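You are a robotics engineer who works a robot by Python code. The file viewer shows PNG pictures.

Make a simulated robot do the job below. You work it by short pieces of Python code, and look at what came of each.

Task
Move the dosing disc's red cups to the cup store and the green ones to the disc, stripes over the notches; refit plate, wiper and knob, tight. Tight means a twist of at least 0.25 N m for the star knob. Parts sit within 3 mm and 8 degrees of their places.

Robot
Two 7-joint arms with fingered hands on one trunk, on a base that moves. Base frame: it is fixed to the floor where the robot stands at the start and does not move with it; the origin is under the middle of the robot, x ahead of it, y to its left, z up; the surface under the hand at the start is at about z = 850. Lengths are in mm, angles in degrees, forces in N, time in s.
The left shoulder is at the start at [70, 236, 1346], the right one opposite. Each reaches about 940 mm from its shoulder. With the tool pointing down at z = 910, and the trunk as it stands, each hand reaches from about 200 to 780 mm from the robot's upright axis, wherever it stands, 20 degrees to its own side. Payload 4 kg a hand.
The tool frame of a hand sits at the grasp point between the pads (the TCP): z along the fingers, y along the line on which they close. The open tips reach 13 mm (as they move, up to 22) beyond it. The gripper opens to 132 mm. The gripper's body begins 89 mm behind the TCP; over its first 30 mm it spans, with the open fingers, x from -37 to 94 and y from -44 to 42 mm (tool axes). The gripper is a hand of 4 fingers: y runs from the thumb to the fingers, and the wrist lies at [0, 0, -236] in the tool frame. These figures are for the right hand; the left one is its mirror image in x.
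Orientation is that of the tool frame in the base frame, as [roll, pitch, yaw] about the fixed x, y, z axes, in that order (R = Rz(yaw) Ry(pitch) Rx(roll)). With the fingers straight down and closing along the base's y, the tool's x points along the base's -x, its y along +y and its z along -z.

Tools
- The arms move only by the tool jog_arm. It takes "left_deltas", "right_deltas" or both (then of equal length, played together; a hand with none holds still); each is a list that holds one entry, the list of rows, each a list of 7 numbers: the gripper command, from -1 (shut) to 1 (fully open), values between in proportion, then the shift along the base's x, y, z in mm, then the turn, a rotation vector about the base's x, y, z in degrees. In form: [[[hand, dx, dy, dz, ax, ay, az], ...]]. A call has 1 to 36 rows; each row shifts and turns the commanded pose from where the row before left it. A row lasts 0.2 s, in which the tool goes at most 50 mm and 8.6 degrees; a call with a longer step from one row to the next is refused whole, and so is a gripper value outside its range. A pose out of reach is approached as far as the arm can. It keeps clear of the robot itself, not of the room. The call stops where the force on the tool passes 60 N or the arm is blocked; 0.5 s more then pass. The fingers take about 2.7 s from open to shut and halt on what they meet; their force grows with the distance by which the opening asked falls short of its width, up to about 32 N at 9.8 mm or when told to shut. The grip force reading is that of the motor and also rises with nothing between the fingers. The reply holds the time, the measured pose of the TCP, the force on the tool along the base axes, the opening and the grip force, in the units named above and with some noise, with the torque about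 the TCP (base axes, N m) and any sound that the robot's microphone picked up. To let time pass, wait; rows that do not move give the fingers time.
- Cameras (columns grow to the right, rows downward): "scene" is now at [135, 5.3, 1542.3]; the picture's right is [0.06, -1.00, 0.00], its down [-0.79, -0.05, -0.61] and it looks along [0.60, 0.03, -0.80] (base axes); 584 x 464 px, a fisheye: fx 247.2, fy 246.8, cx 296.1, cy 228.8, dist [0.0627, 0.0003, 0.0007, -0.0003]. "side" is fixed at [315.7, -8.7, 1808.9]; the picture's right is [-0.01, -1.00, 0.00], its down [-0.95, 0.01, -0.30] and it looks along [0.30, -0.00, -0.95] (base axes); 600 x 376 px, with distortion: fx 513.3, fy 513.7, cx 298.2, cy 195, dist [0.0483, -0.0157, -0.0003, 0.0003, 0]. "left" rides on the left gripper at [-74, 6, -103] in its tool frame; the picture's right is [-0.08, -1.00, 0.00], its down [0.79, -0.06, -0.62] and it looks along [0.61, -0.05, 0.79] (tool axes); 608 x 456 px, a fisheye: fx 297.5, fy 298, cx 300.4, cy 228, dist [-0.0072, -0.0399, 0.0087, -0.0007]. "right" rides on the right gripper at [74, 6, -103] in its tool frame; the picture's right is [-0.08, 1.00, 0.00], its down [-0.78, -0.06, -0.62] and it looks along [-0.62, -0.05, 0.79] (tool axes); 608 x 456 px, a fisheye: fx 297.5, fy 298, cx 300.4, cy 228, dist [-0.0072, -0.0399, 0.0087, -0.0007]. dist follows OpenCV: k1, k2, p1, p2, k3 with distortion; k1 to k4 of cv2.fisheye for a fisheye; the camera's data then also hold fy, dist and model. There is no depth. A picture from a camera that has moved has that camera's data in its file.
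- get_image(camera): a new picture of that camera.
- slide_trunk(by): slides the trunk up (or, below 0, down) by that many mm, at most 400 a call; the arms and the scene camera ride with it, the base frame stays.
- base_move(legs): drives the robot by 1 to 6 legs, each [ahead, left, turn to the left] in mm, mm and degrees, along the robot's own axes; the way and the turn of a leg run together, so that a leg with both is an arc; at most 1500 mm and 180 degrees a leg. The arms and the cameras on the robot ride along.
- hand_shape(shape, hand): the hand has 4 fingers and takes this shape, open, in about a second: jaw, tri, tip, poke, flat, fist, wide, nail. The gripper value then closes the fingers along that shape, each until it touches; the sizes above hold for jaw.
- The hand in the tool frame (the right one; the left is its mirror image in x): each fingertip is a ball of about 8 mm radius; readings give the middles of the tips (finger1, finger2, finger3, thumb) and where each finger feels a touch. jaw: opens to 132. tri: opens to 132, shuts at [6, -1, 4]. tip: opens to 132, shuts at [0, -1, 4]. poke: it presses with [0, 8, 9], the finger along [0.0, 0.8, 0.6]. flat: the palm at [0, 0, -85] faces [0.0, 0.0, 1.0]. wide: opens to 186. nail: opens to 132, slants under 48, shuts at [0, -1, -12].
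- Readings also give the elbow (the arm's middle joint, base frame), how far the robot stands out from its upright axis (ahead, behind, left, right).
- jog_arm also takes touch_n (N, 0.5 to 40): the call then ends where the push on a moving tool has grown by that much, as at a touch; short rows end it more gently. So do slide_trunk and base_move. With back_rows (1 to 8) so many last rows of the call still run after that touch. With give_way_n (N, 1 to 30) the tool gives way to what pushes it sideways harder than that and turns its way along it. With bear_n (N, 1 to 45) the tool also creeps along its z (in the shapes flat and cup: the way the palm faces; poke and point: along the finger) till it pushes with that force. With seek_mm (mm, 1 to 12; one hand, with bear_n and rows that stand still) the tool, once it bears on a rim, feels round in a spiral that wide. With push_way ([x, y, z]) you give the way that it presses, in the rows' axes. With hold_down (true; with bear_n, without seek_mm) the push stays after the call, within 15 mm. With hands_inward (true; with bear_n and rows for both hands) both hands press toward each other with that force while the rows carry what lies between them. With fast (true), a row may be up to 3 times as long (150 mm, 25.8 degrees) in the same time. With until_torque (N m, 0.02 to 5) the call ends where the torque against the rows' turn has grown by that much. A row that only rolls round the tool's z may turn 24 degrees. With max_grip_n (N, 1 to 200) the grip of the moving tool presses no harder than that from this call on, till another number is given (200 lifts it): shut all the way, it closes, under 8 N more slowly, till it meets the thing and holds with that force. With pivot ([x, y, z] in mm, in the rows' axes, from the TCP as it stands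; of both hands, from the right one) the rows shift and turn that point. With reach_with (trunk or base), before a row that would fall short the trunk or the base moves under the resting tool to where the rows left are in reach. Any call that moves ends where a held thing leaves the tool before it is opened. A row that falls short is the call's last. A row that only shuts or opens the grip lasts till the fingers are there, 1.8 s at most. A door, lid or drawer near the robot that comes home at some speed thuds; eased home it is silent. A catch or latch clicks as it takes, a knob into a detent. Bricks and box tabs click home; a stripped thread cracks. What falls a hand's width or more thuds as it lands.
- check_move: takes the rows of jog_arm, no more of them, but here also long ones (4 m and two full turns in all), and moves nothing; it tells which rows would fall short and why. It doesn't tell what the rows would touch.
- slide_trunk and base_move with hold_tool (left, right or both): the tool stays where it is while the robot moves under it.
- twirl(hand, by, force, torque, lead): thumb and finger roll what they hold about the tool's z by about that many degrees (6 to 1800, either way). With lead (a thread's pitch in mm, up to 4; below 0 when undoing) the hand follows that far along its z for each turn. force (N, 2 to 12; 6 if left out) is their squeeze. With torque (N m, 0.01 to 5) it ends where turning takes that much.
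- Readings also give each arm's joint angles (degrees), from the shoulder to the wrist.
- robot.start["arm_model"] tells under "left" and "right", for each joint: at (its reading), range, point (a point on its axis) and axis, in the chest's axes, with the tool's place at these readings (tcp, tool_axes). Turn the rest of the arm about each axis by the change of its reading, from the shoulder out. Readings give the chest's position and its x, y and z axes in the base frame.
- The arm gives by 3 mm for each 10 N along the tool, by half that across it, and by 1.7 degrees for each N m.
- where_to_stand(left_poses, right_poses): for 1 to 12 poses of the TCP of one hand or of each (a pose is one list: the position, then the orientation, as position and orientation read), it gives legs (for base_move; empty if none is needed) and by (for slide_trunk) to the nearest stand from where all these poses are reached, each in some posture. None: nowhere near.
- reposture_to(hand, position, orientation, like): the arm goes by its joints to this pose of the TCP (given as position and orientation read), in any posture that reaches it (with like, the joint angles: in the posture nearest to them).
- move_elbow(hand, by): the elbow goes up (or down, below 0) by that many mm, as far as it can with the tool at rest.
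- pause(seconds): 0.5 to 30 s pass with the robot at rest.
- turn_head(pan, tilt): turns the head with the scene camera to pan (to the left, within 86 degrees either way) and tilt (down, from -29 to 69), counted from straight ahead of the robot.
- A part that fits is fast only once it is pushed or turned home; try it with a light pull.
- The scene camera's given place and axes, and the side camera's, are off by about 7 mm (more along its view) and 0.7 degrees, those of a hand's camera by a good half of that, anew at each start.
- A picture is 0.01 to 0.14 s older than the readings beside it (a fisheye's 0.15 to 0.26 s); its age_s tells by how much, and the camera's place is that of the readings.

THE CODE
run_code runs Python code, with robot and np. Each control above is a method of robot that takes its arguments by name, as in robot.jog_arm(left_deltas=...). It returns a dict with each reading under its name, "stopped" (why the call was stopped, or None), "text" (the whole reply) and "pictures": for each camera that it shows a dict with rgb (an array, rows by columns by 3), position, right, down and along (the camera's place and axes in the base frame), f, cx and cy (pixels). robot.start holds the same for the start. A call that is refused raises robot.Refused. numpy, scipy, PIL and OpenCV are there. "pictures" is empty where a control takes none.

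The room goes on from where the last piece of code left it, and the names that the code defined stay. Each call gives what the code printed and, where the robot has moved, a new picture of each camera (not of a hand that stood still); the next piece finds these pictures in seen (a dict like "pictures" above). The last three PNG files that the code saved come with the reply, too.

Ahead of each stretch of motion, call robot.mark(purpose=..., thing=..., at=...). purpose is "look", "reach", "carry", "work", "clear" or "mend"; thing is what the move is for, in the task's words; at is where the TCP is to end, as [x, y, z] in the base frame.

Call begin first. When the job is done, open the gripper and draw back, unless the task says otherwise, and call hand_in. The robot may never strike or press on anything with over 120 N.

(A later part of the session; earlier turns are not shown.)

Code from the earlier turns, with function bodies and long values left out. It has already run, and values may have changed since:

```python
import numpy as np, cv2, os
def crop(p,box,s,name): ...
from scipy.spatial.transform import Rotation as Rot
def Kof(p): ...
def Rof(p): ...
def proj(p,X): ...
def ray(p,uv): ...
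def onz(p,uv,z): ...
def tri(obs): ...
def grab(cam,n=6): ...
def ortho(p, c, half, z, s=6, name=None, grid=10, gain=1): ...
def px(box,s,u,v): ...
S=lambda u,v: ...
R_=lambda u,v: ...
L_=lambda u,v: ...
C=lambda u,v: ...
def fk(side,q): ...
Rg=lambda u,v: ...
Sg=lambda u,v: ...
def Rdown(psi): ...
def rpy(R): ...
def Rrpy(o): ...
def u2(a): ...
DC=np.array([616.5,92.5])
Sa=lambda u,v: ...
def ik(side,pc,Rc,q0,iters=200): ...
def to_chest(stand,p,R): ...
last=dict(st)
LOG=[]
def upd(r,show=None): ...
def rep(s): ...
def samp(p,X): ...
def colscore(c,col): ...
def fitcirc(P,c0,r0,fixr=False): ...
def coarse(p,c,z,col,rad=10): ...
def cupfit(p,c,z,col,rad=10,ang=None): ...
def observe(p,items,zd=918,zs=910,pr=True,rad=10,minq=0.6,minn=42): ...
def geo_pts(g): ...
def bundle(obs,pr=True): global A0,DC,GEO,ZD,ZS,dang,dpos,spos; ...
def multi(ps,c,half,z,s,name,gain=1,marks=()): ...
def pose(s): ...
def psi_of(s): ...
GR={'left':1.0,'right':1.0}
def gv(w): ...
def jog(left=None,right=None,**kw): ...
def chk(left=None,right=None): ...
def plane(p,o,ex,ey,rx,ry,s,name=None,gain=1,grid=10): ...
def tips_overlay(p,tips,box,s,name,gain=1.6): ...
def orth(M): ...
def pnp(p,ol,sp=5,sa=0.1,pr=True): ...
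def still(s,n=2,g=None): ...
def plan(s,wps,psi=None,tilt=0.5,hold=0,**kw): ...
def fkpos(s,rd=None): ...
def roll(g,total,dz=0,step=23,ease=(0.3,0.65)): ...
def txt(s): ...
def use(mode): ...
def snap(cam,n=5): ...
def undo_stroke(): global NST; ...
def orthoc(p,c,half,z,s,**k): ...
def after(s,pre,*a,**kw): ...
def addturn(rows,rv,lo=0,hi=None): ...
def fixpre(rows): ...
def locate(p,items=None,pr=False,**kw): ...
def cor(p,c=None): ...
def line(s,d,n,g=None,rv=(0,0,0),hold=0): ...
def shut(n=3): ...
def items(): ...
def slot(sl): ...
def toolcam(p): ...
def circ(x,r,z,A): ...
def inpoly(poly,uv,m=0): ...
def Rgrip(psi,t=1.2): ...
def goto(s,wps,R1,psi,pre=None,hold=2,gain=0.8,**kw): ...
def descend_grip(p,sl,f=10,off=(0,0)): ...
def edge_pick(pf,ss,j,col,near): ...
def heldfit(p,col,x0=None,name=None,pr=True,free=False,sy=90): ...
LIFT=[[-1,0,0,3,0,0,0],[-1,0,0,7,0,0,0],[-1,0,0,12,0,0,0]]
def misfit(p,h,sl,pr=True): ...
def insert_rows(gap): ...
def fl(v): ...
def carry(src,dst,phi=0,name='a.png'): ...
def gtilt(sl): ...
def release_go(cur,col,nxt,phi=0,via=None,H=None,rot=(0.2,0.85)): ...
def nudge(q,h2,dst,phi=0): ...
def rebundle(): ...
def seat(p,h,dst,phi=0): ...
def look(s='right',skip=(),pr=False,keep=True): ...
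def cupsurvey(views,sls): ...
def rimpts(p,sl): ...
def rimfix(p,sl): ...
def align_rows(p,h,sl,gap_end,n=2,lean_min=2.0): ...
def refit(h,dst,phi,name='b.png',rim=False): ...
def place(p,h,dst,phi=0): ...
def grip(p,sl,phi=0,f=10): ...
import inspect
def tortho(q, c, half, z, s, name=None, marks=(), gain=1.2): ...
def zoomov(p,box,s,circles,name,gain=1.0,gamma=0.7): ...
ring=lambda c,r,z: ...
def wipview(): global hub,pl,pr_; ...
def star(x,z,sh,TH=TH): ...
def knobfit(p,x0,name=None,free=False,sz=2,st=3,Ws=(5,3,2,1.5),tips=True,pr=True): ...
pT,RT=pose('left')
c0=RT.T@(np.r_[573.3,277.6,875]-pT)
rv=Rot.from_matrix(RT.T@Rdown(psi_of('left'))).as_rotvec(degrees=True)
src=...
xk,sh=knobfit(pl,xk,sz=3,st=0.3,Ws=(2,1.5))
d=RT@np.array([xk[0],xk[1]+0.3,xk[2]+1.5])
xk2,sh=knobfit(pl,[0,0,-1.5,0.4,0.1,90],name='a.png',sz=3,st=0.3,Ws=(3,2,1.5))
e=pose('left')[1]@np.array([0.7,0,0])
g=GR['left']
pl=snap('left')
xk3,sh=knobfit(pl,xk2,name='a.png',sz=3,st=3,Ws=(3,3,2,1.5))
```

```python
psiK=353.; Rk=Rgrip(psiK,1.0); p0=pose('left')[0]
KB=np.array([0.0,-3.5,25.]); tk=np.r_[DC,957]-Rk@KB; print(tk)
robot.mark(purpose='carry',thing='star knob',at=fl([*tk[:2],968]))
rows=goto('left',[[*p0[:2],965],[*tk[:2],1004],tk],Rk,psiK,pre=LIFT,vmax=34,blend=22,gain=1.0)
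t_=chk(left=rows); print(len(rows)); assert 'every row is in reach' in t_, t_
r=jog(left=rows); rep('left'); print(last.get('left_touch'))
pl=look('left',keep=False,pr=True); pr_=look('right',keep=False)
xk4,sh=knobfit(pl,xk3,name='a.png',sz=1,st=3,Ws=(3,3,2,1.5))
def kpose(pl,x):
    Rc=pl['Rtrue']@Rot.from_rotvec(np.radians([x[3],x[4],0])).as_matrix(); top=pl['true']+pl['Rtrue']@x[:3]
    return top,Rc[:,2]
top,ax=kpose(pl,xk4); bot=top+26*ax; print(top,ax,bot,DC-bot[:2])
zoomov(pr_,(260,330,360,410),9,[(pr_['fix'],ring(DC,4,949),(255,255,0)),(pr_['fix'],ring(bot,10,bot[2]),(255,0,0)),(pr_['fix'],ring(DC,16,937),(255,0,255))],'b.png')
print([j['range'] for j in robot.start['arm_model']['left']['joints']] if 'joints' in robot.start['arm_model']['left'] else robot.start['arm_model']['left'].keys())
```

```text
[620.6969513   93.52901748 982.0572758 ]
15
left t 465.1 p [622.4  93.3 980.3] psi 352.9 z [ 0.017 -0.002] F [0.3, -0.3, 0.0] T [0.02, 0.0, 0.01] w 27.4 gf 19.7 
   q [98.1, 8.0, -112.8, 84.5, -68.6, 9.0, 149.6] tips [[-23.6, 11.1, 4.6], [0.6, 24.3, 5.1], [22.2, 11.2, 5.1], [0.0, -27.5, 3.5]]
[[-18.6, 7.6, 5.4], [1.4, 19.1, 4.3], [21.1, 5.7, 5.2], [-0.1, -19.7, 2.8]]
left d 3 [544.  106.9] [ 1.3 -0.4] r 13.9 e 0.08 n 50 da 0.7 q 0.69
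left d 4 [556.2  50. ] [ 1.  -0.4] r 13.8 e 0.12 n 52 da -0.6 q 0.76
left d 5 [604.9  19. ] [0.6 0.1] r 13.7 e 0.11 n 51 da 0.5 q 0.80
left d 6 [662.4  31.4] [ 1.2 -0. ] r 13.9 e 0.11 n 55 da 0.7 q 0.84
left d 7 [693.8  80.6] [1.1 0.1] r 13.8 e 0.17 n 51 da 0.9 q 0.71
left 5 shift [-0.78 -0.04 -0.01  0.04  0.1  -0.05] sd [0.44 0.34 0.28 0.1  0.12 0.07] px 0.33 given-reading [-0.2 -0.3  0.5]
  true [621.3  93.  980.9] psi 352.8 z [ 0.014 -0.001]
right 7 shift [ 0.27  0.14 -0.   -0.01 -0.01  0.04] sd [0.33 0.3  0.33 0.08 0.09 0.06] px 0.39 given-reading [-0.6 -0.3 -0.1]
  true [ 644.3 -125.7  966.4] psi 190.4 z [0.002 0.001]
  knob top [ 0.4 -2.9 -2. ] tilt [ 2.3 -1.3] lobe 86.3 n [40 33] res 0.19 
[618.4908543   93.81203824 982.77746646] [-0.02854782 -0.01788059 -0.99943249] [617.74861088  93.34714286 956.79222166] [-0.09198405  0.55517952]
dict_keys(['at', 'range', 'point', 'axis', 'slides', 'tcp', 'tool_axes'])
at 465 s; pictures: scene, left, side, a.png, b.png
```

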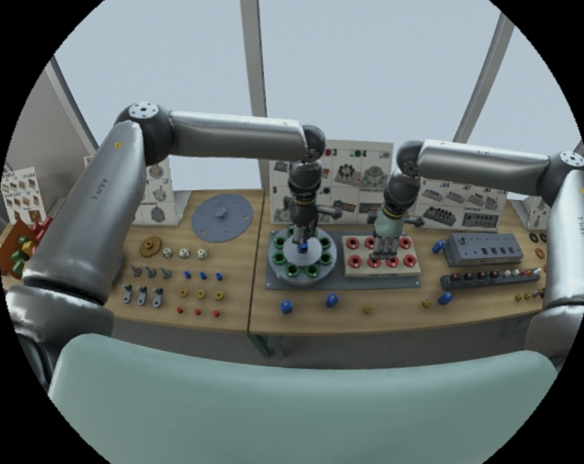

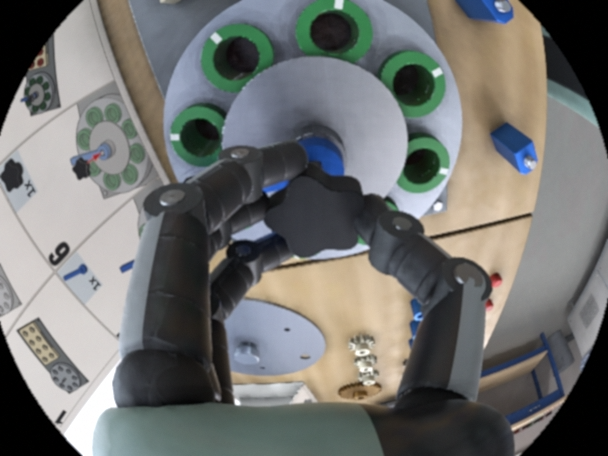

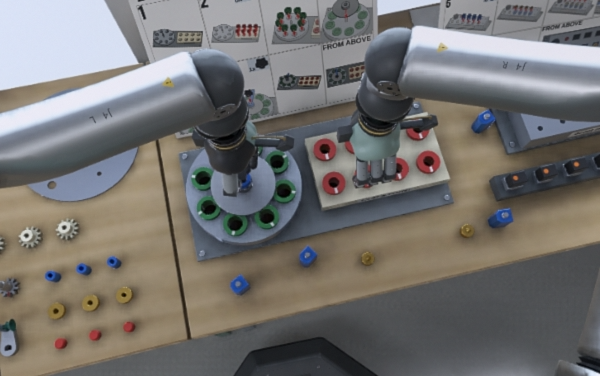

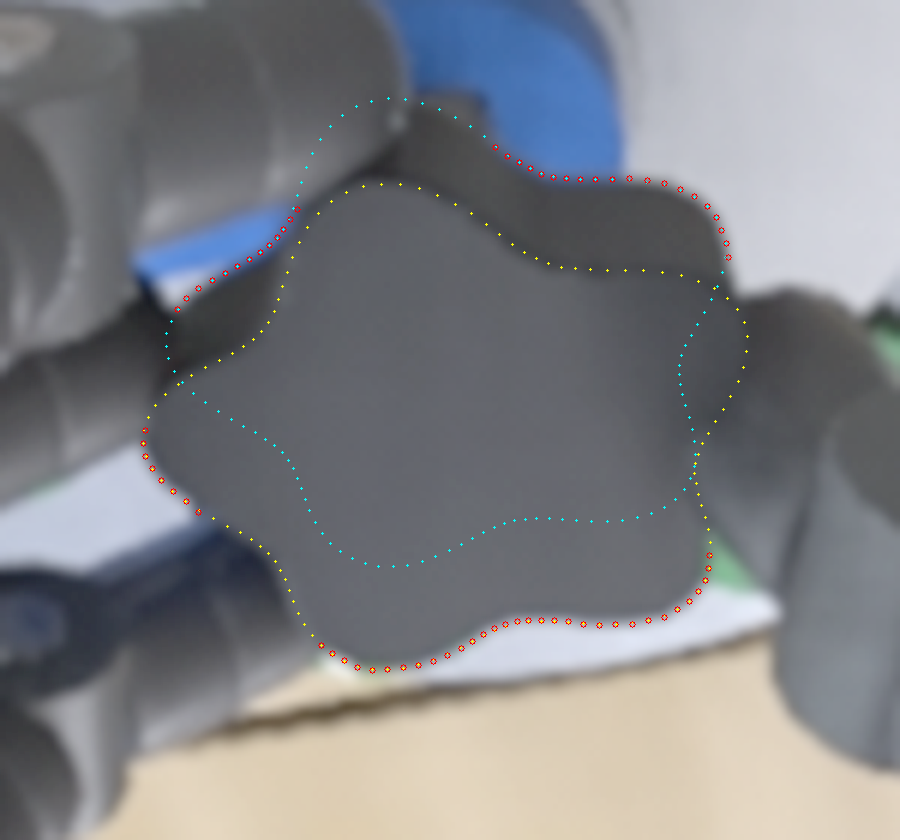

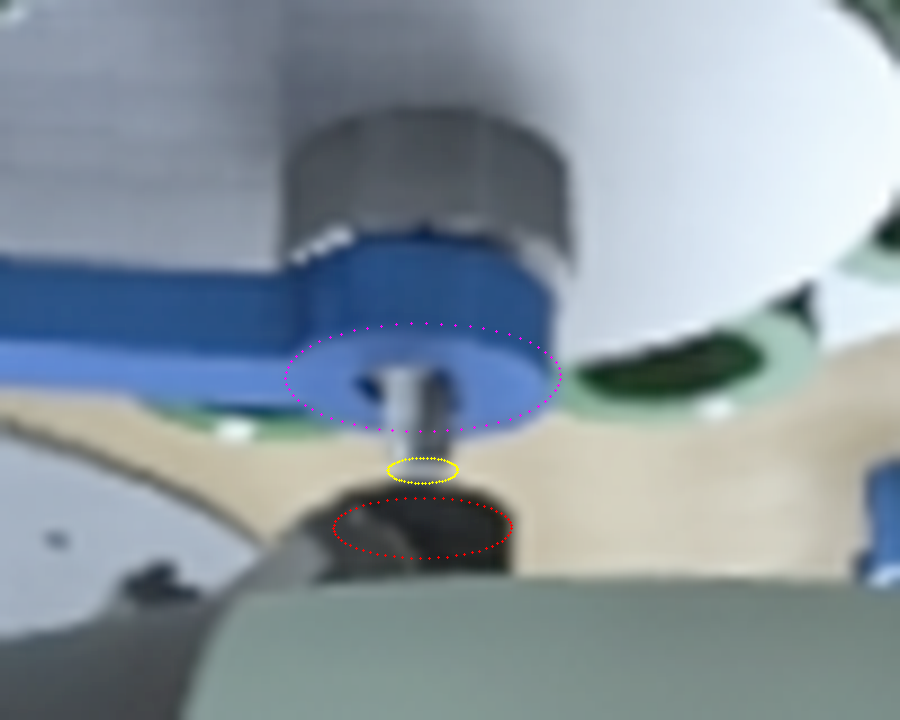

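```python
bot=top+28*ax; off=bot-pl['true']; rvv=np.array([0.6,-1.3,0]); Rr=Rot.from_rotvec(np.radians(rvv)).as_matrix()
d=np.r_[DC-bot[:2],0]-(Rr@off-off); print(d)
rows=[[-1,float(d[0]/2),float(d[1]/2),-1,*(rvv/2)]]*2+[[-1,0,0,-1.5,0,0,0]]*10
rows=[[float(a_) for a_ in r_] for r_ in rows]
r=jog(left=rows,touch_n=3); rep('left')
def knobview(x0,fit=True):
    global pl,pr_,top,ax,bot,xk
    pl=look('left',keep=False); pr_=look('right',keep=False)
    xk,sh=knobfit(pl,x0,name='a.png',sz=1,st=3,Ws=(3,3,2,1.5))
    top,ax=kpose(pl,xk); bot=top+28*ax; print('  top',top.round(1),'axis',ax.round(3),'bottom',bot.round(1),'to go',(DC-bot[:2]).round(2))
    zoomov(pr_,(260,330,360,410),9,[(pr_['fix'],ring(DC,4,949),(255,255,0)),(pr_['fix'],ring(bot,10,bot[2]),(255,0,0)),(pr_['fix'],ring(DC,16,937),(255,0,255))],'b.png')
knobview(xk4)
print(robot.start['arm_model']['left']['range'])
```

```text
[-0.62708612  0.31761868  0.0708253 ]
STOPPED: stopped in row 7 (left hand): the force on the tool changed by as much as was asked; the commanded pose now lies on the row's line, as far along as the tool got
left t 467.0 p [621.6  95.1 975.3] psi 352.9 z [0.037 0.002] F [0.4, 0.6, 0.0] T [0.0, 0.0, 0.02] w 27.7 gf 20.1 
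   q [97.6, 8.2, -112.9, 85.5, -68.2, 7.0, 150.4] tips [[-23.6, 11.1, 4.6], [-0.7, 25.1, 4.3], [22.2, 11.2, 5.1], [0.0, -27.5, 3.5]]
left 5 shift [-0.36 -0.56  0.09  0.03  0.09  0.  ] sd [0.41 0.33 0.26 0.1  0.11 0.06] px 0.42 given-reading [-0.1 -0.4  0.3]
  true [621.   94.2 975.7] psi 352.9 z [0.035 0.004]
right 7 shift [ 0.64  0.02 -0.08  0.01 -0.02  0.08] sd [0.34 0.31 0.33 0.08 0.1  0.06] px 0.41 given-reading [-0.6 -0.3 -0.1]
  true [ 644.5 -125.7  966.2] psi 190.4 z [0.001 0.001]
  knob top [ 0.5 -3.1 -2.2] tilt [ 1.9 -1.3] lobe 86.1 n [33 33] res 0.21 
  top [617.9  95.1 977.8] axis [ 0.    -0.013 -1.   ] bottom [617.9  94.7 949.8] to go [-0.21 -0.81]
[[-66.0, 170.0], [-23.0, 147.0], [-147.0, 147.0], [2.0, 144.0], [-84.0, 84.0], [-115.0, 115.0], [-172.0, 172.0]]
at 467 s; pictures: scene, left, side, a.png, b.png
```

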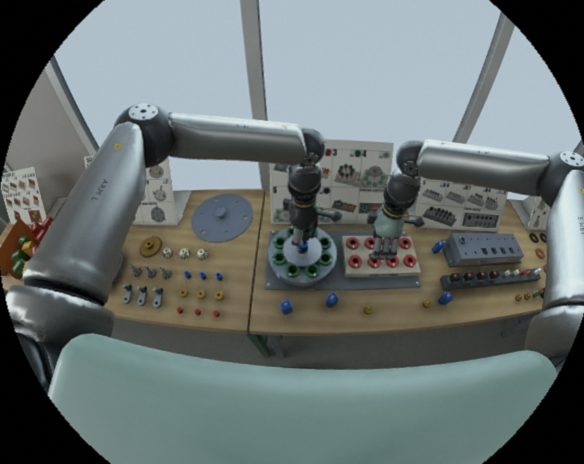

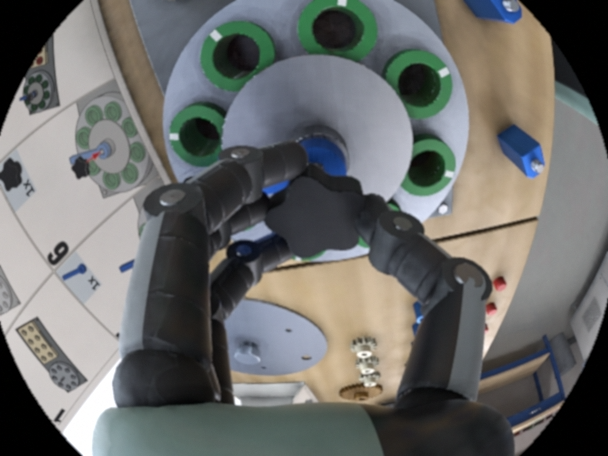

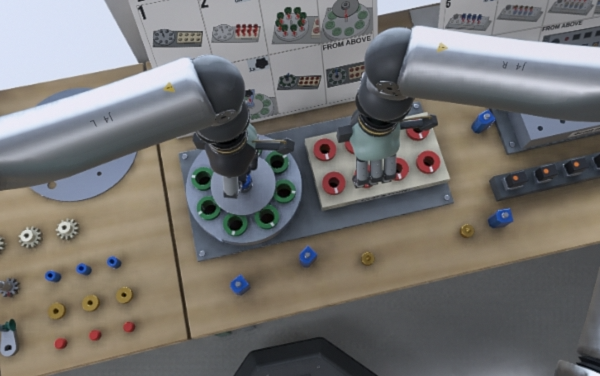

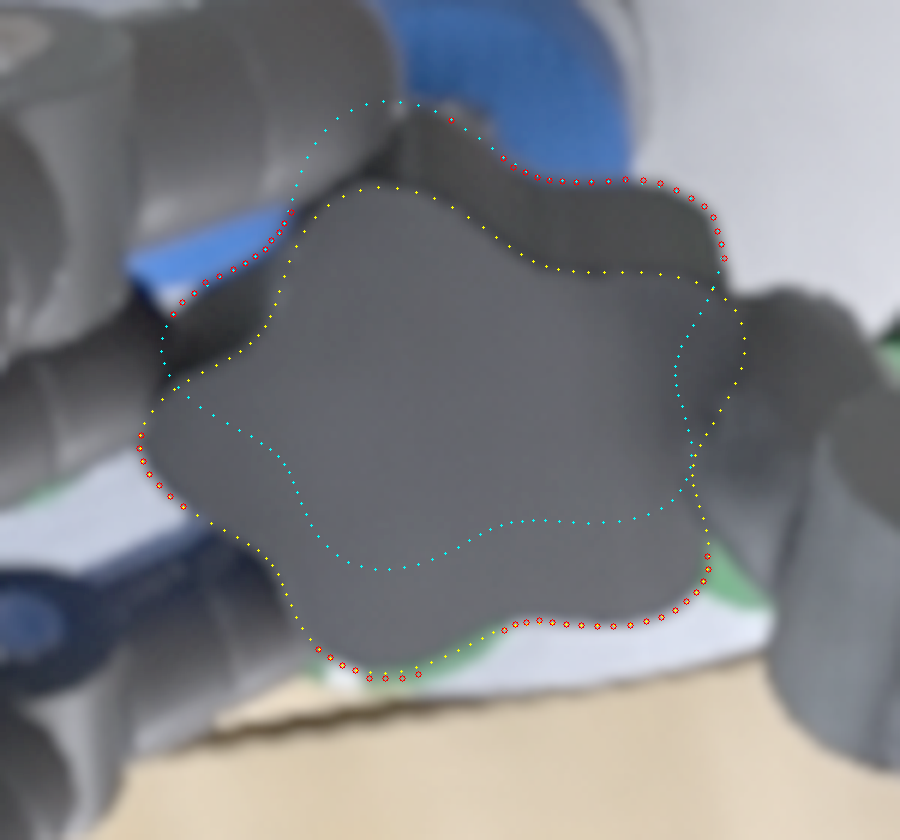

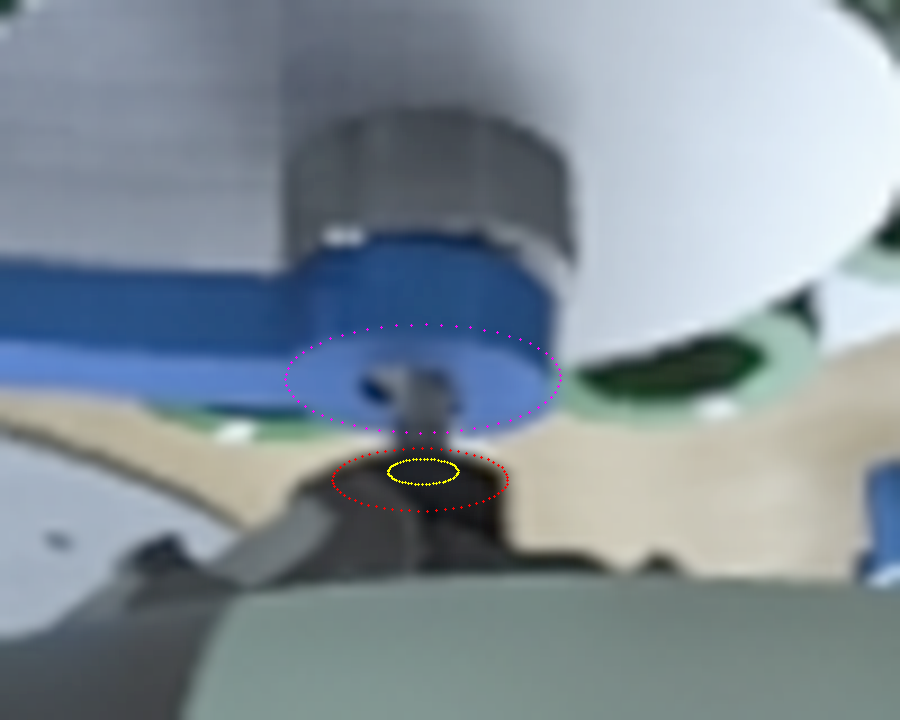

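```python
rows=[[-1,-0.4,-1.2,0.2,0,0,0],[-1,0,0,-0.6,0,0,0]]+[[-1,0,0,-1.3,0,0,0]]*7
r=jog(left=rows,touch_n=4); rep('left')
knobview(xk)
```

```text
STOPPED: stopped in row 9 (left hand): the force on the tool changed by as much as was asked; the commanded pose now lies on the row's line, as far along as the tool got
left t 469.2 p [621.7  93.2 967.4] psi 352.9 z [0.037 0.001] F [1.6, -3.4, -0.3] T [-0.03, 0.03, 0.01] w 27.8 gf 19.7 
   q [96.8, 7.9, -113.1, 85.0, -67.8, 6.5, 150.3] tips [[-23.6, 11.1, 4.6], [-0.7, 25.1, 4.3], [22.2, 11.2, 5.1], [0.0, -27.5, 3.5]]
left 5 shift [-0.57 -0.44 -0.12  0.04  0.11 -0.01] sd [0.43 0.32 0.26 0.1  0.12 0.07] px 0.42 given-reading [-0.5 -1.1  1.3]
  true [620.4  91.7 968.7] psi 352.8 z [0.034 0.003]
right 7 shift [ 0.36  0.12 -0.05 -0.01 -0.    0.05] sd [0.33 0.29 0.33 0.08 0.09 0.06] px 0.35 given-reading [-0.6 -0.4 -0.2]
  true [ 644.4 -126.1  966.3] psi 190.4 z [0.002 0.001]
  knob top [ 0.2 -2.9 -2.4] tilt [ 2.2 -1.8] lobe 86.2 n [28 28] res 0.21 
  top [617.5  92.3 971. ] axis [-0.009 -0.023 -1.   ] bottom [617.2  91.6 943. ] to go [0.45 2.26]
at 469 s; pictures: scene, left, side, a.png, b.png
```

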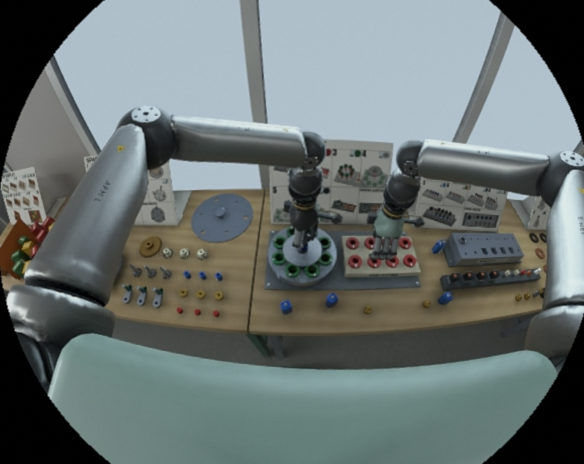

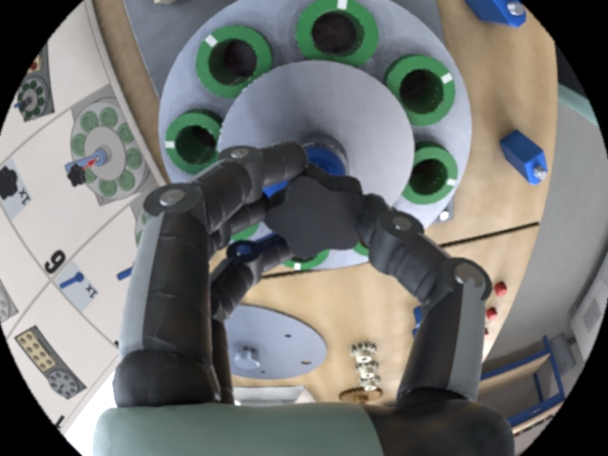

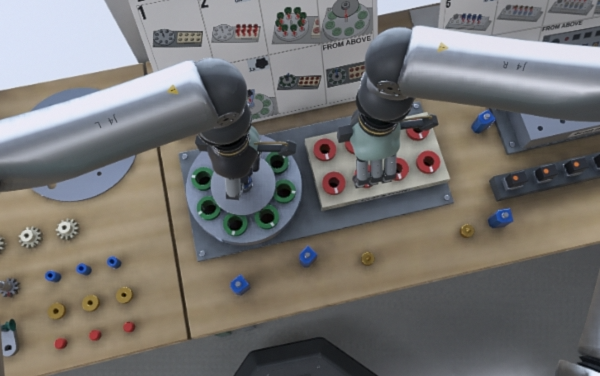

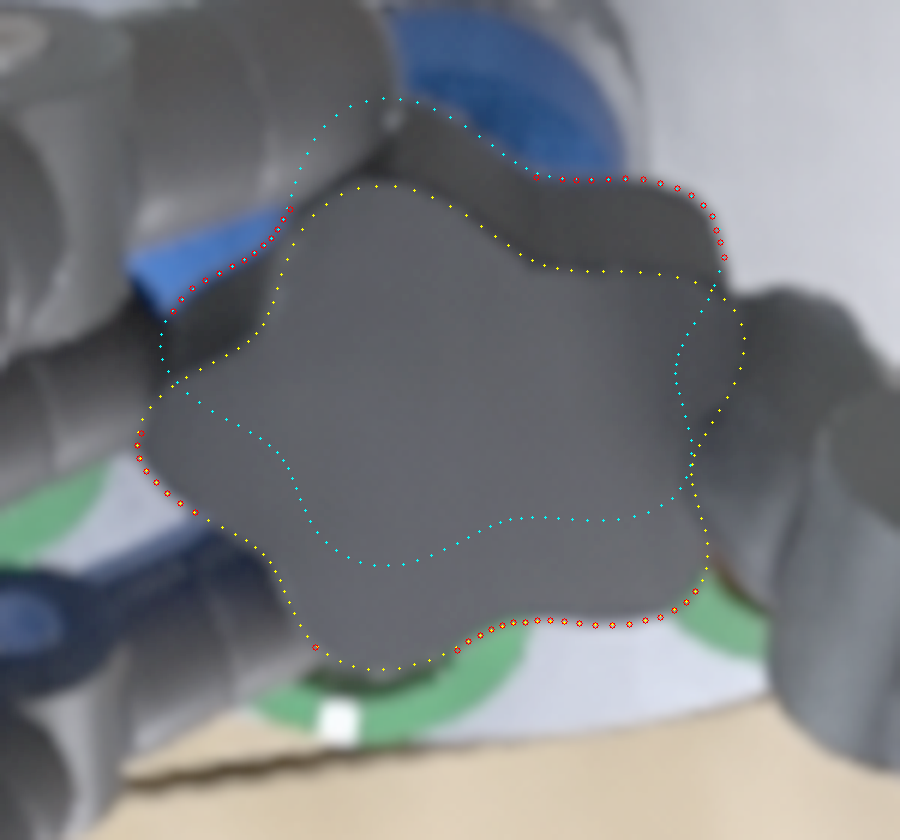

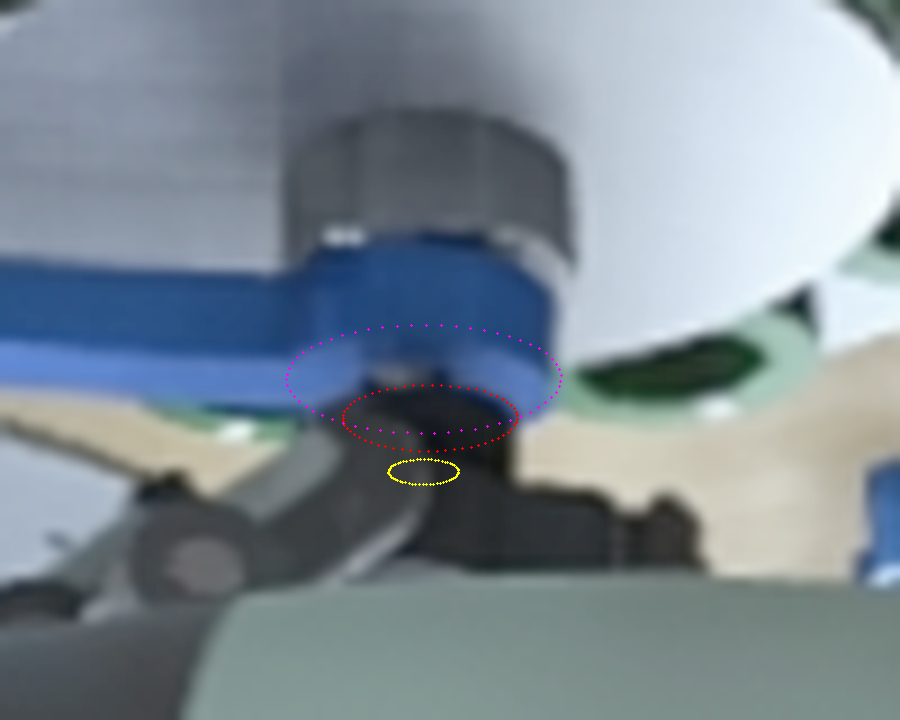

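```python
rows=roll(-1,-288,0)
print(len(rows),chk(left=rows))
print(last['left_force'],last.get('left_torque'),[k for k in last if 'left' in k])
```

```text
15 every row is in reach
left fingertips at the last pose, as now bent (base frame): [[646.0, 94.0, 963.0], [631.0, 116.0, 965.0], [605.0, 113.0, 964.0], [609.0, 69.0, 964.0]]
[1.6, -3.4, -0.3] None ['left_position', 'left_orientation', 'left_force', 'left_wrist_torque', 'left_width', 'left_grip_force', 'left_shape', 'left_fingertips', 'left_joint angles', 'left_elbow', 'trunk travel left (down, up)', "left joints allow a turn about the tool's z of", 'left_mean force', 'left_touch', 'stopped in row 6 (left hand)', 'stopped in row 10 (left hand)', 'stopped in row 7 (left hand)', 'stopped in row 9 (left hand)']
at 469 s; pictures: scene, side
```

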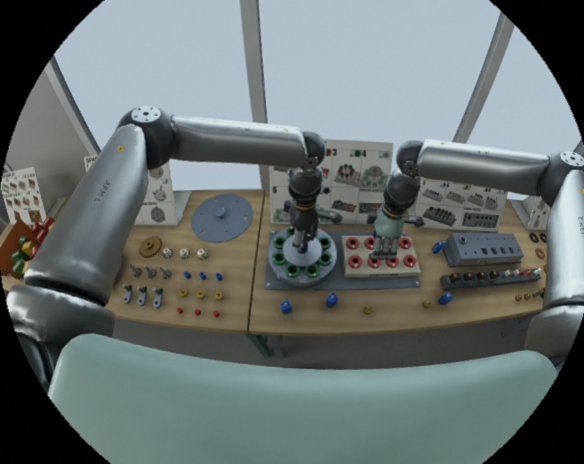

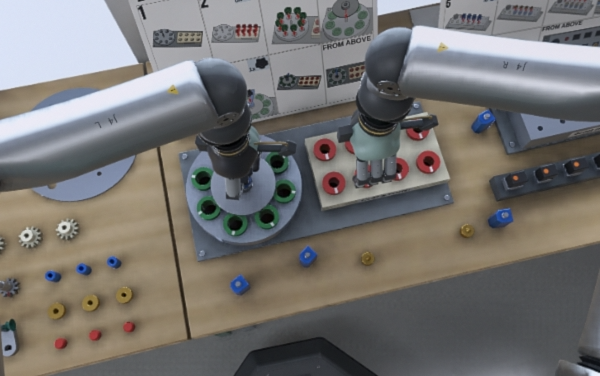

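```python
for L in LOG:
    if 'left_position' in L and L.get('t',1e9)<110 and abs(L['left_position'][0]-618)<8 and abs(L['left_position'][1]-94)<8:
        R=Rrpy(L['left_orientation'])
        print(L['t'],L['left_position'],'psi %.0f'%(np.degrees(np.arctan2(R[1,1],R[0,1]))%360),R[:2,2].round(3),'F',L['left_force'],'T',L['left_wrist_torque'],L.get('left_mean force'),'w',L['left_width'],'gf',L['left_grip_force'],[t[1] for t in L['left_fingertips']],(L.get('stopped') or '')[:60])
```

```text
5.8 [615.0, 94.1, 1028.5] psi 62 [ 0.003 -0.006] F [0.6, 0.8, -0.2] T [-0.01, 0.01, 0.01] None w 69.7 gf 0.1 [43.0, 42.9, 43.2, -44.2] 
6.3 [615.2, 94.1, 1028.4] psi 62 [ 0.003 -0.006] F [-1.0, 0.1, 0.2] T [0.03, 0.02, -0.03] [0.02, 0.0, -0.3] w 69.8 gf 0.1 [43.0, 42.9, 43.2, -44.2] 
7.8 [616.6, 90.2, 964.6] psi 63 [-0.005  0.009] F [0.2, 0.1, 0.3] T [0.04, 0.02, 0.02] None w 57.7 gf 0.1 [36.7, 37.9, 36.9, -38.9] 
8.3 [616.6, 90.4, 965.0] psi 63 [-0.004  0.008] F [0.4, 0.7, -0.2] T [-0.01, 0.01, -0.02] [0.08, 0.13, -0.09] w 58.2 gf 0.0 [36.7, 37.9, 36.9, -38.8] 
10.9 [619.3, 95.3, 960.6] psi 63 [-0.004  0.   ] F [0.7, 0.8, -0.3] T [0.0, -0.01, -0.03] [0.7, 0.58, 0.21] w 27.8 gf 22.5 [17.1, 30.2, 13.5, -27.2] 
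14.7 [620.1, 93.7, 960.4] psi 351 [ 0.003 -0.002] F [3.3, -0.1, -3.2] T [0.0, -0.07, -0.05] [3.82, -0.18, -2.92] w 27.2 gf 24.4 [13.6, 27.6, 12.9, -24.4] 
21.6 [618.2, 94.6, 962.5] psi 63 [0.005 0.002] F [0.2, 0.8, 0.8] T [-0.01, 0.02, 0.06] None w 30.2 gf 0.1 [17.8, 30.3, 15.5, -26.7] 
25.4 [620.3, 95.3, 962.3] psi 351 [ 0.002 -0.   ] F [3.5, -0.5, -4.9] T [0.02, -0.07, -0.05] [4.52, -0.61, -3.96] w 26.0 gf 25.1 [13.9, 26.9, 13.3, -24.3] 
33.2 [617.6, 95.0, 963.1] psi 63 [-0.002  0.005] F [-0.2, 1.0, 0.2] T [0.03, -0.01, -0.04] [-0.25, 0.44, 0.11] w 27.8 gf 25.3 [13.9, 27.1, 14.7, -24.3] 
37.1 [618.1, 94.8, 964.4] psi 350 [0.002 0.001] F [2.3, 0.6, -3.7] T [0.01, -0.04, 0.0] [2.18, 0.44, -2.96] w 25.8 gf 24.7 [13.9, 27.1, 14.7, -22.9] 
44.7 [618.2, 95.2, 963.9] psi 63 [0.    0.004] F [-0.7, 0.8, -0.7] T [0.04, -0.05, -0.06] [0.16, 0.56, 0.28] w 27.3 gf 18.8 [13.9, 27.1, 14.9, -23.5] 
48.4 [618.2, 95.4, 964.8] psi 351 [ 0.003 -0.001] F [2.5, 0.1, -7.7] T [0.01, -0.08, -0.03] [1.86, 0.49, -7.54] w 26.1 gf 25.4 [13.9, 27.1, 14.5, -22.9] 
55.8 [618.6, 95.3, 966.3] psi 63 [0.006 0.005] F [0.9, 1.8, -0.3] T [0.04, -0.05, -0.01] [0.48, 0.59, 0.23] w 28.1 gf 14.4 [13.8, 29.2, 15.3, -27.3] 
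59.5 [619.0, 94.8, 966.3] psi 351 [ 0.006 -0.005] F [2.9, -1.1, -5.7] T [-0.04, -0.07, -0.02] [3.87, -0.02, -5.65] w 26.9 gf 25.0 [12.9, 27.1, 13.1, -23.8] 
67.3 [618.1, 94.0, 969.5] psi 63 [-0.    -0.004] F [0.6, 1.5, 0.7] T [0.02, -0.03, 0.0] [0.35, 0.53, 0.21] w 28.0 gf 17.5 [14.7, 28.6, 14.9, -23.8] 
71.4 [618.9, 96.0, 970.6] psi 351 [0.    0.002] F [2.2, -0.1, 0.3] T [0.01, -0.07, 0.01] [2.24, 0.45, 0.28] w 26.7 gf 22.1 [14.7, 28.2, 14.0, -23.8]
at 469 s; pictures: none, as the robot has not moved
```

```python
robot.mark(purpose='work',thing='star knob, screw on',at=fl([*DC,961]))
piv=[-3.0,0.2,-2.0]
def strokerows(step): 
    rows=roll(-1,-288,0,step=step,ease=(0.25,0.6) if step>10 else (0.6,)); rows[0][2]=-0.5; return rows
try:
    r=jog(left=strokerows(23)+still('left',2,-1),pivot=piv,bear_n=3,until_torque=0.3)
except robot.Refused as e:
    print('refused',e); r=None
if r: rep('left'); print(r['text']); knobview(xk)
```

```text
left t 473.2 p [622.1  96.  966.8] psi 64.9 z [0.005 0.04 ] F [4.0, -0.6, 3.3] T [-0.05, -0.02, 0.06] w 27.1 gf 19.8 
   q [116.7, -9.3, -147.5, 89.3, -30.5, 26.4, -116.5] tips [[-22.2, 9.8, 4.7], [-0.7, 25.1, 4.3], [22.2, 11.2, 5.1], [0.0, -27.5, 3.5]]
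t: 473.2
left_position: [622.1, 96.0, 966.8]
left_orientation: [177.8, -0.7, 154.9]
left_force: [4.0, -0.6, 3.3]
left_mean force: [3.57, -0.13, 1.9]
left_wrist_torque: [-0.05, -0.02, 0.06]
left_width: 27.1
left_grip_force: 19.8
left_shape: jaw
left_fingertips: [[-22.2, 9.8, 4.7], [-0.7, 25.1, 4.3], [22.2, 11.2, 5.1], [0.0, -27.5, 3.5]]
left_touch: [[-17.9, 6.2, 4.4], [0.7, 18.8, 3.6], [21.0, 6.1, 4.0], [1.0, -21.2, 2.8]]
left_joint angles: [116.7, -9.3, -147.5, 89.3, -30.5, 26.4, -116.5]
left_elbow: [436.3, 215.4, 1482.2]
right_position: [644.8, -125.9, 966.4]
right_orientation: [-179.9, 0.0, -79.7]
right_force: [-1.0, 0.2, 0.3]
right_mean force: [-0.16, 0.05, -0.24]
right_wrist_torque: [0.0, 0.01, -0.01]
right_width: 54.2
right_grip_force: 0.0
right_shape: jaw
right_fingertips: [[22.3, 34.4, 6.0], [0.2, 35.1, 4.6], [-23.3, 35.5, 4.8], [-0.4, -36.8, 4.3]]
right_joint angles: [100.3, 35.7, -118.1, 100.0, -66.9, 4.2, -27.2]
right_elbow: [516.4, -359.0, 1389.7]
left joints allow a turn about the tool's z of: [50.0, -310.0]
trunk travel left (down, up): [-831.0, 109.0]
robot x, y, heading: [88.9, -12.5, 10.1]
stands out: [635.0, 288.0, 300.0, 499.0]
chest position: [93.7, -14.1, 1352.0]
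chest axes: [[0.9845, 0.1752, -0.0045], [-0.1752, 0.9845, 0.0013], [0.0047, -0.0005, 1.0]]
head pan, tilt: [3.3, 52.5]
left 3 shift [-1.17 -0.23 -0.62  0.01 -0.02  0.03] sd [0.32 0.31 0.42 0.1  0.1  0.08] px 0.27 given-reading [-0.8  0.   0.8]
  true [620.2  95.8 967. ] psi 64.8 z [0.005 0.04 ]
right 7 shift [ 0.38  0.17 -0.08  0.01 -0.01  0.04] sd [0.34 0.28 0.33 0.08 0.09 0.06] px 0.35 given-reading [-0.6 -0.3 -0.1]
  true [ 644.6 -126.   966.2] psi 190.4 z [0.002 0.001]
  knob top [ 0.2 -3.  -2.8] tilt [ 3.1 -0.9] lobe 84.5 n [18 19] res 0.16 
  top [618.7  93.  969.7] axis [-0.004 -0.015 -1.   ] bottom [618.6  92.6 941.7] to go [-0.96  1.35]
at 473 s; pictures: scene, left, side, a.png, b.png
```

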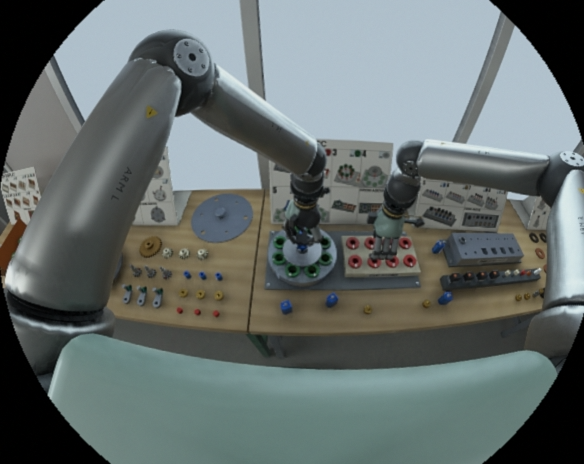

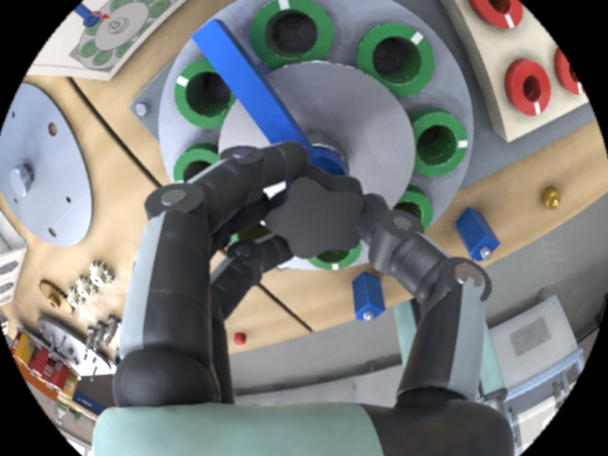

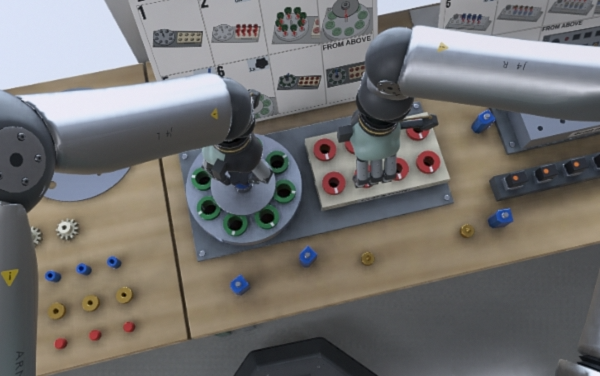

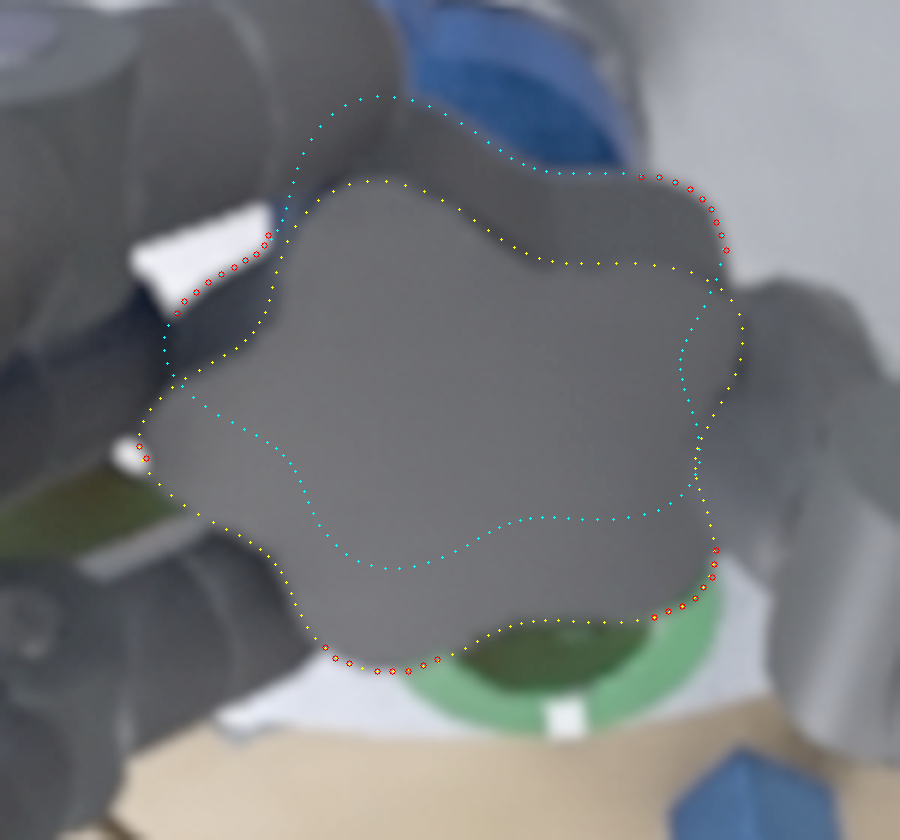

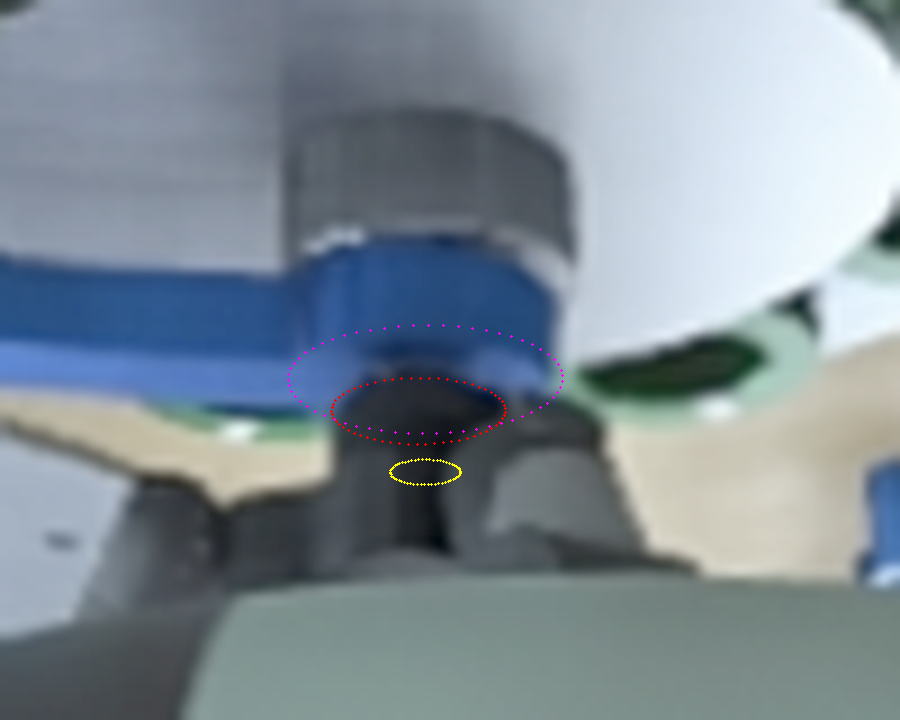

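```python
g=gv(58)
rows=[[g,0,0,0,0,0,0],[g,-1.5,-2.3,0.8,-2.2,0.3,5.0]]+roll(g,285,0,ease=(0.55,0.85))+still('left',2,g)
r=jog(left=rows); rep('left')
knobview([0,0,-2.3,0,0,86])
```

```text
left t 478.4 p [617.   94.1 966.9] psi 355.2 z [-0.001  0.005] F [0.3, 0.8, -0.5] T [-0.02, -0.04, -0.01] w 58.2 gf 0.0 
   q [92.5, 8.5, -107.4, 81.9, -73.7, 4.5, 148.8] tips [[-23.1, 37.0, 5.3], [-0.4, 36.6, 4.7], [22.9, 36.8, 5.4], [0.0, -40.0, 4.0]]
left 4 shift [-0.16 -0.1  -0.6   0.05  0.06 -0.02] sd [0.38 0.32 0.38 0.1  0.11 0.07] px 0.4 given-reading [-0.1 -0.2  0.4]
  true [616.7  93.9 966.8] psi 355.1 z [-0.001  0.008]
right 7 shift [ 0.53  0.28 -0.26  0.01 -0.01  0.07] sd [0.34 0.31 0.33 0.08 0.1  0.06] px 0.4 given-reading [-0.6 -0.3 -0.1]
  true [ 644.4 -125.5  966.2] psi 190.4 z [0.002 0.001]
  knob top [-1.5  1.1 -3. ] tilt [-0.1 -0.4] lobe 87.9 n [50 33] res 0.20 
  top [617.7  92.2 969.7] axis [ 0.001  0.001 -1.   ] bottom [617.7  92.2 941.7] to go [-0.01  1.66]
at 478 s; pictures: scene, left, side, a.png, b.png
```

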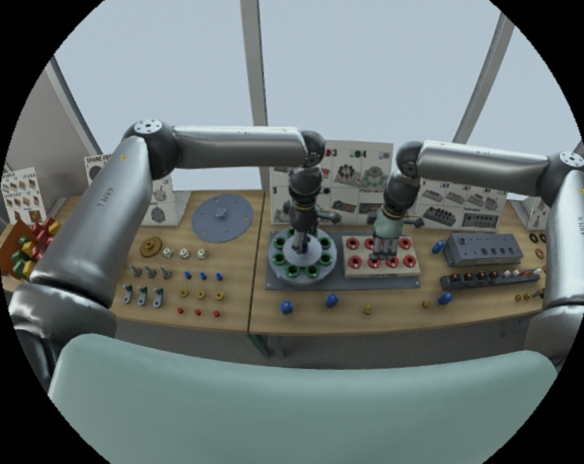

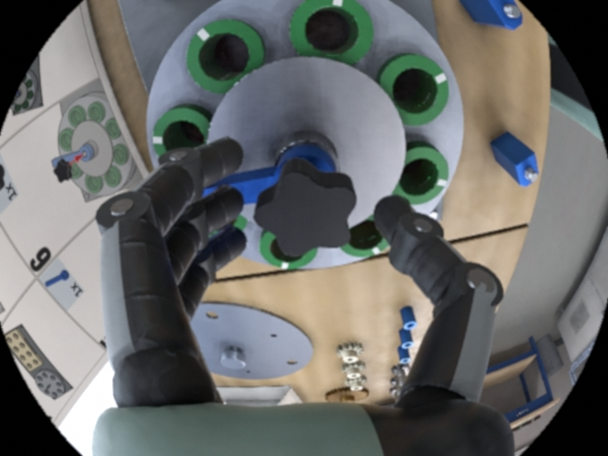

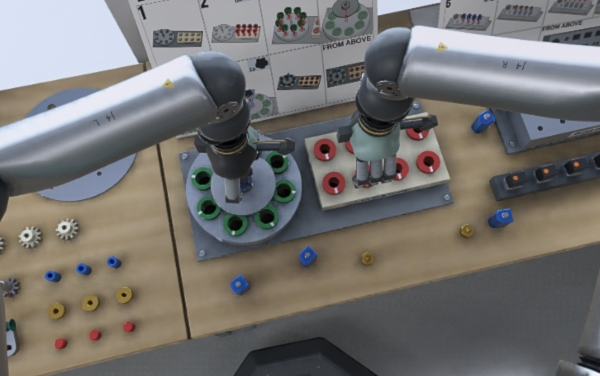

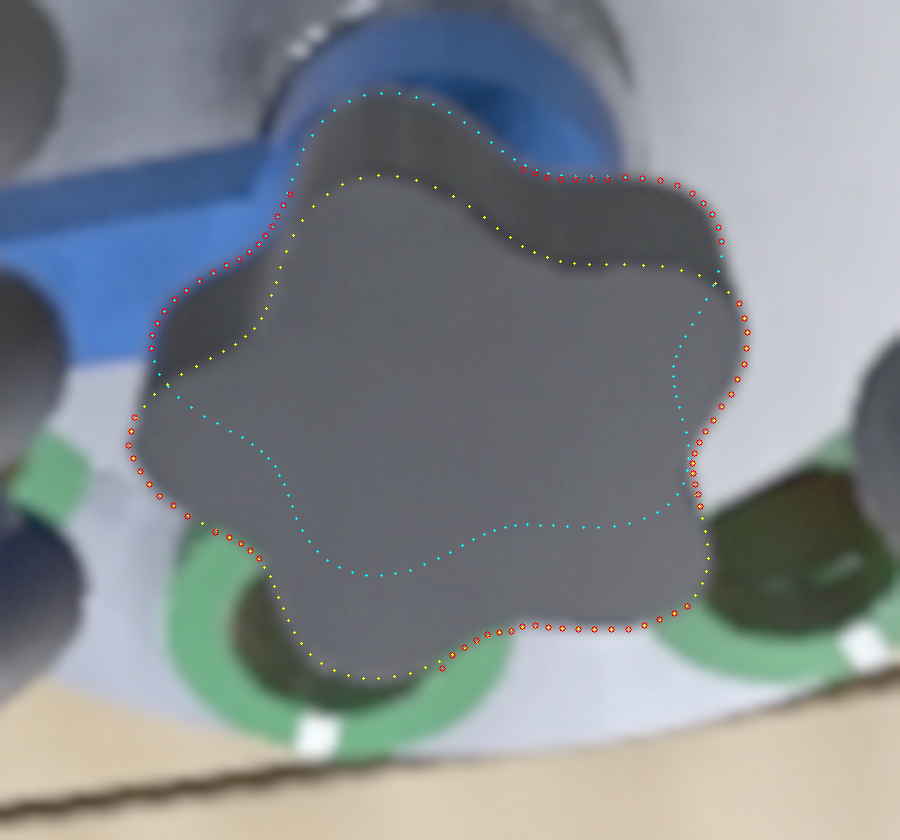

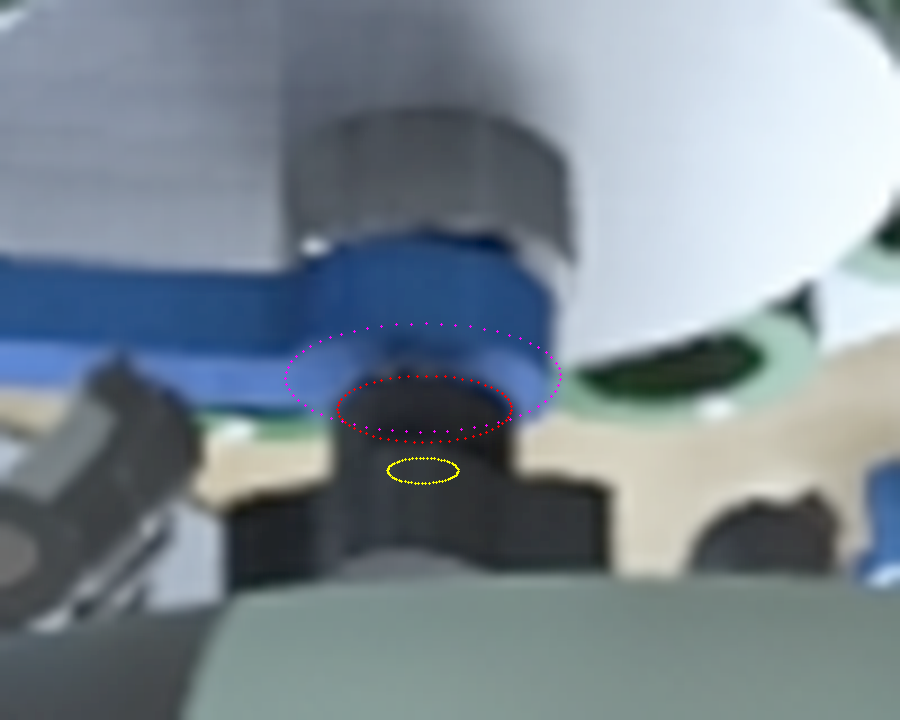

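```python
KZ=[969.7]
def do_stroke(dx=(0,0),dz=0,total=-288,step=23,ut=0.25):
    g=GR['left']
    jog(left=([[g,float(dx[0]),float(dx[1]),float(dz),0,0,0]] if (np.any(dx) or dz) else [])+shut(3),max_grip_n=20)
    r=jog(left=roll(-1,total,total/288*1.0,step=step,ease=(0.25,0.6))+still('left',2,-1),until_torque=ut); rep('left'); print('   mean',last['left_mean force'])
    return r['stopped']
def wind_back(total=288,d=(0,0,0)):
    g=gv(56); rows=roll(g,total,0,ease=(0.35,0.75))
    for i in range(3): rows[0][1+i]+=float(d[i])
    jog(left=[[g,0,0,0,0,0,0]]+rows+still('left',2,g)); rep('left')
    knobview([0,0,-3,0,0,88]); KZ.append(top[2])
st=do_stroke(dx=(0.9,-0.2),dz=0)
if not st: wind_back()
print(KZ)
```

```text
left t 484.2 p [620.   93.8 964.8] psi 66.9 z [-0.004  0.009] F [3.1, -0.3, -0.2] T [0.01, -0.04, 0.02] w 25.7 gf 20.2 
   q [106.1, 1.9, -129.0, 86.3, -52.8, 18.3, -128.5] tips [[-22.3, 14.7, 4.5], [0.7, 29.3, 4.7], [23.4, 15.2, 5.4], [-0.4, -23.2, 2.8]]
   mean [2.52, -1.17, 0.24]
left t 489.0 p [620.   93.9 964.7] psi 355.2 z [-0.001  0.009] F [0.3, 0.0, 0.7] T [-0.01, -0.02, 0.0] w 55.5 gf 0.0 
   q [93.0, 8.2, -107.9, 81.8, -73.4, 5.1, 148.9] tips [[-22.5, 35.4, 5.4], [-0.1, 36.6, 5.1], [22.5, 35.3, 5.1], [-0.5, -37.5, 3.6]]
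left 4 shift [-1.11 -0.22 -0.24  0.04  0.06  0.01] sd [0.37 0.31 0.35 0.1  0.11 0.07] px 0.35 given-reading [-0.8 -0.4  1. ]
  true [618.   93.4 965.5] psi 355.2 z [-0.002  0.009]
right 7 shift [ 0.53  0.23 -0.21  0.   -0.02  0.07] sd [0.34 0.3  0.33 0.08 0.1  0.06] px 0.38 given-reading [-0.6 -0.3 -0.1]
  true [ 644.4 -125.6  966.3] psi 190.4 z [0.002 0.001]
  knob top [-1.1 -0.4 -3.2] tilt [-0.1 -0.7] lobe 88.6 n [48 27] res 0.05 
  top [617.5  92.3 968.7] axis [-0.002 -0.002 -1.   ] bottom [617.5  92.2 940.7] to go [0.17 1.7 ]
[969.7, np.float64(968.7063372274135)]
at 489 s; pictures: scene, side, a.png, b.png
```

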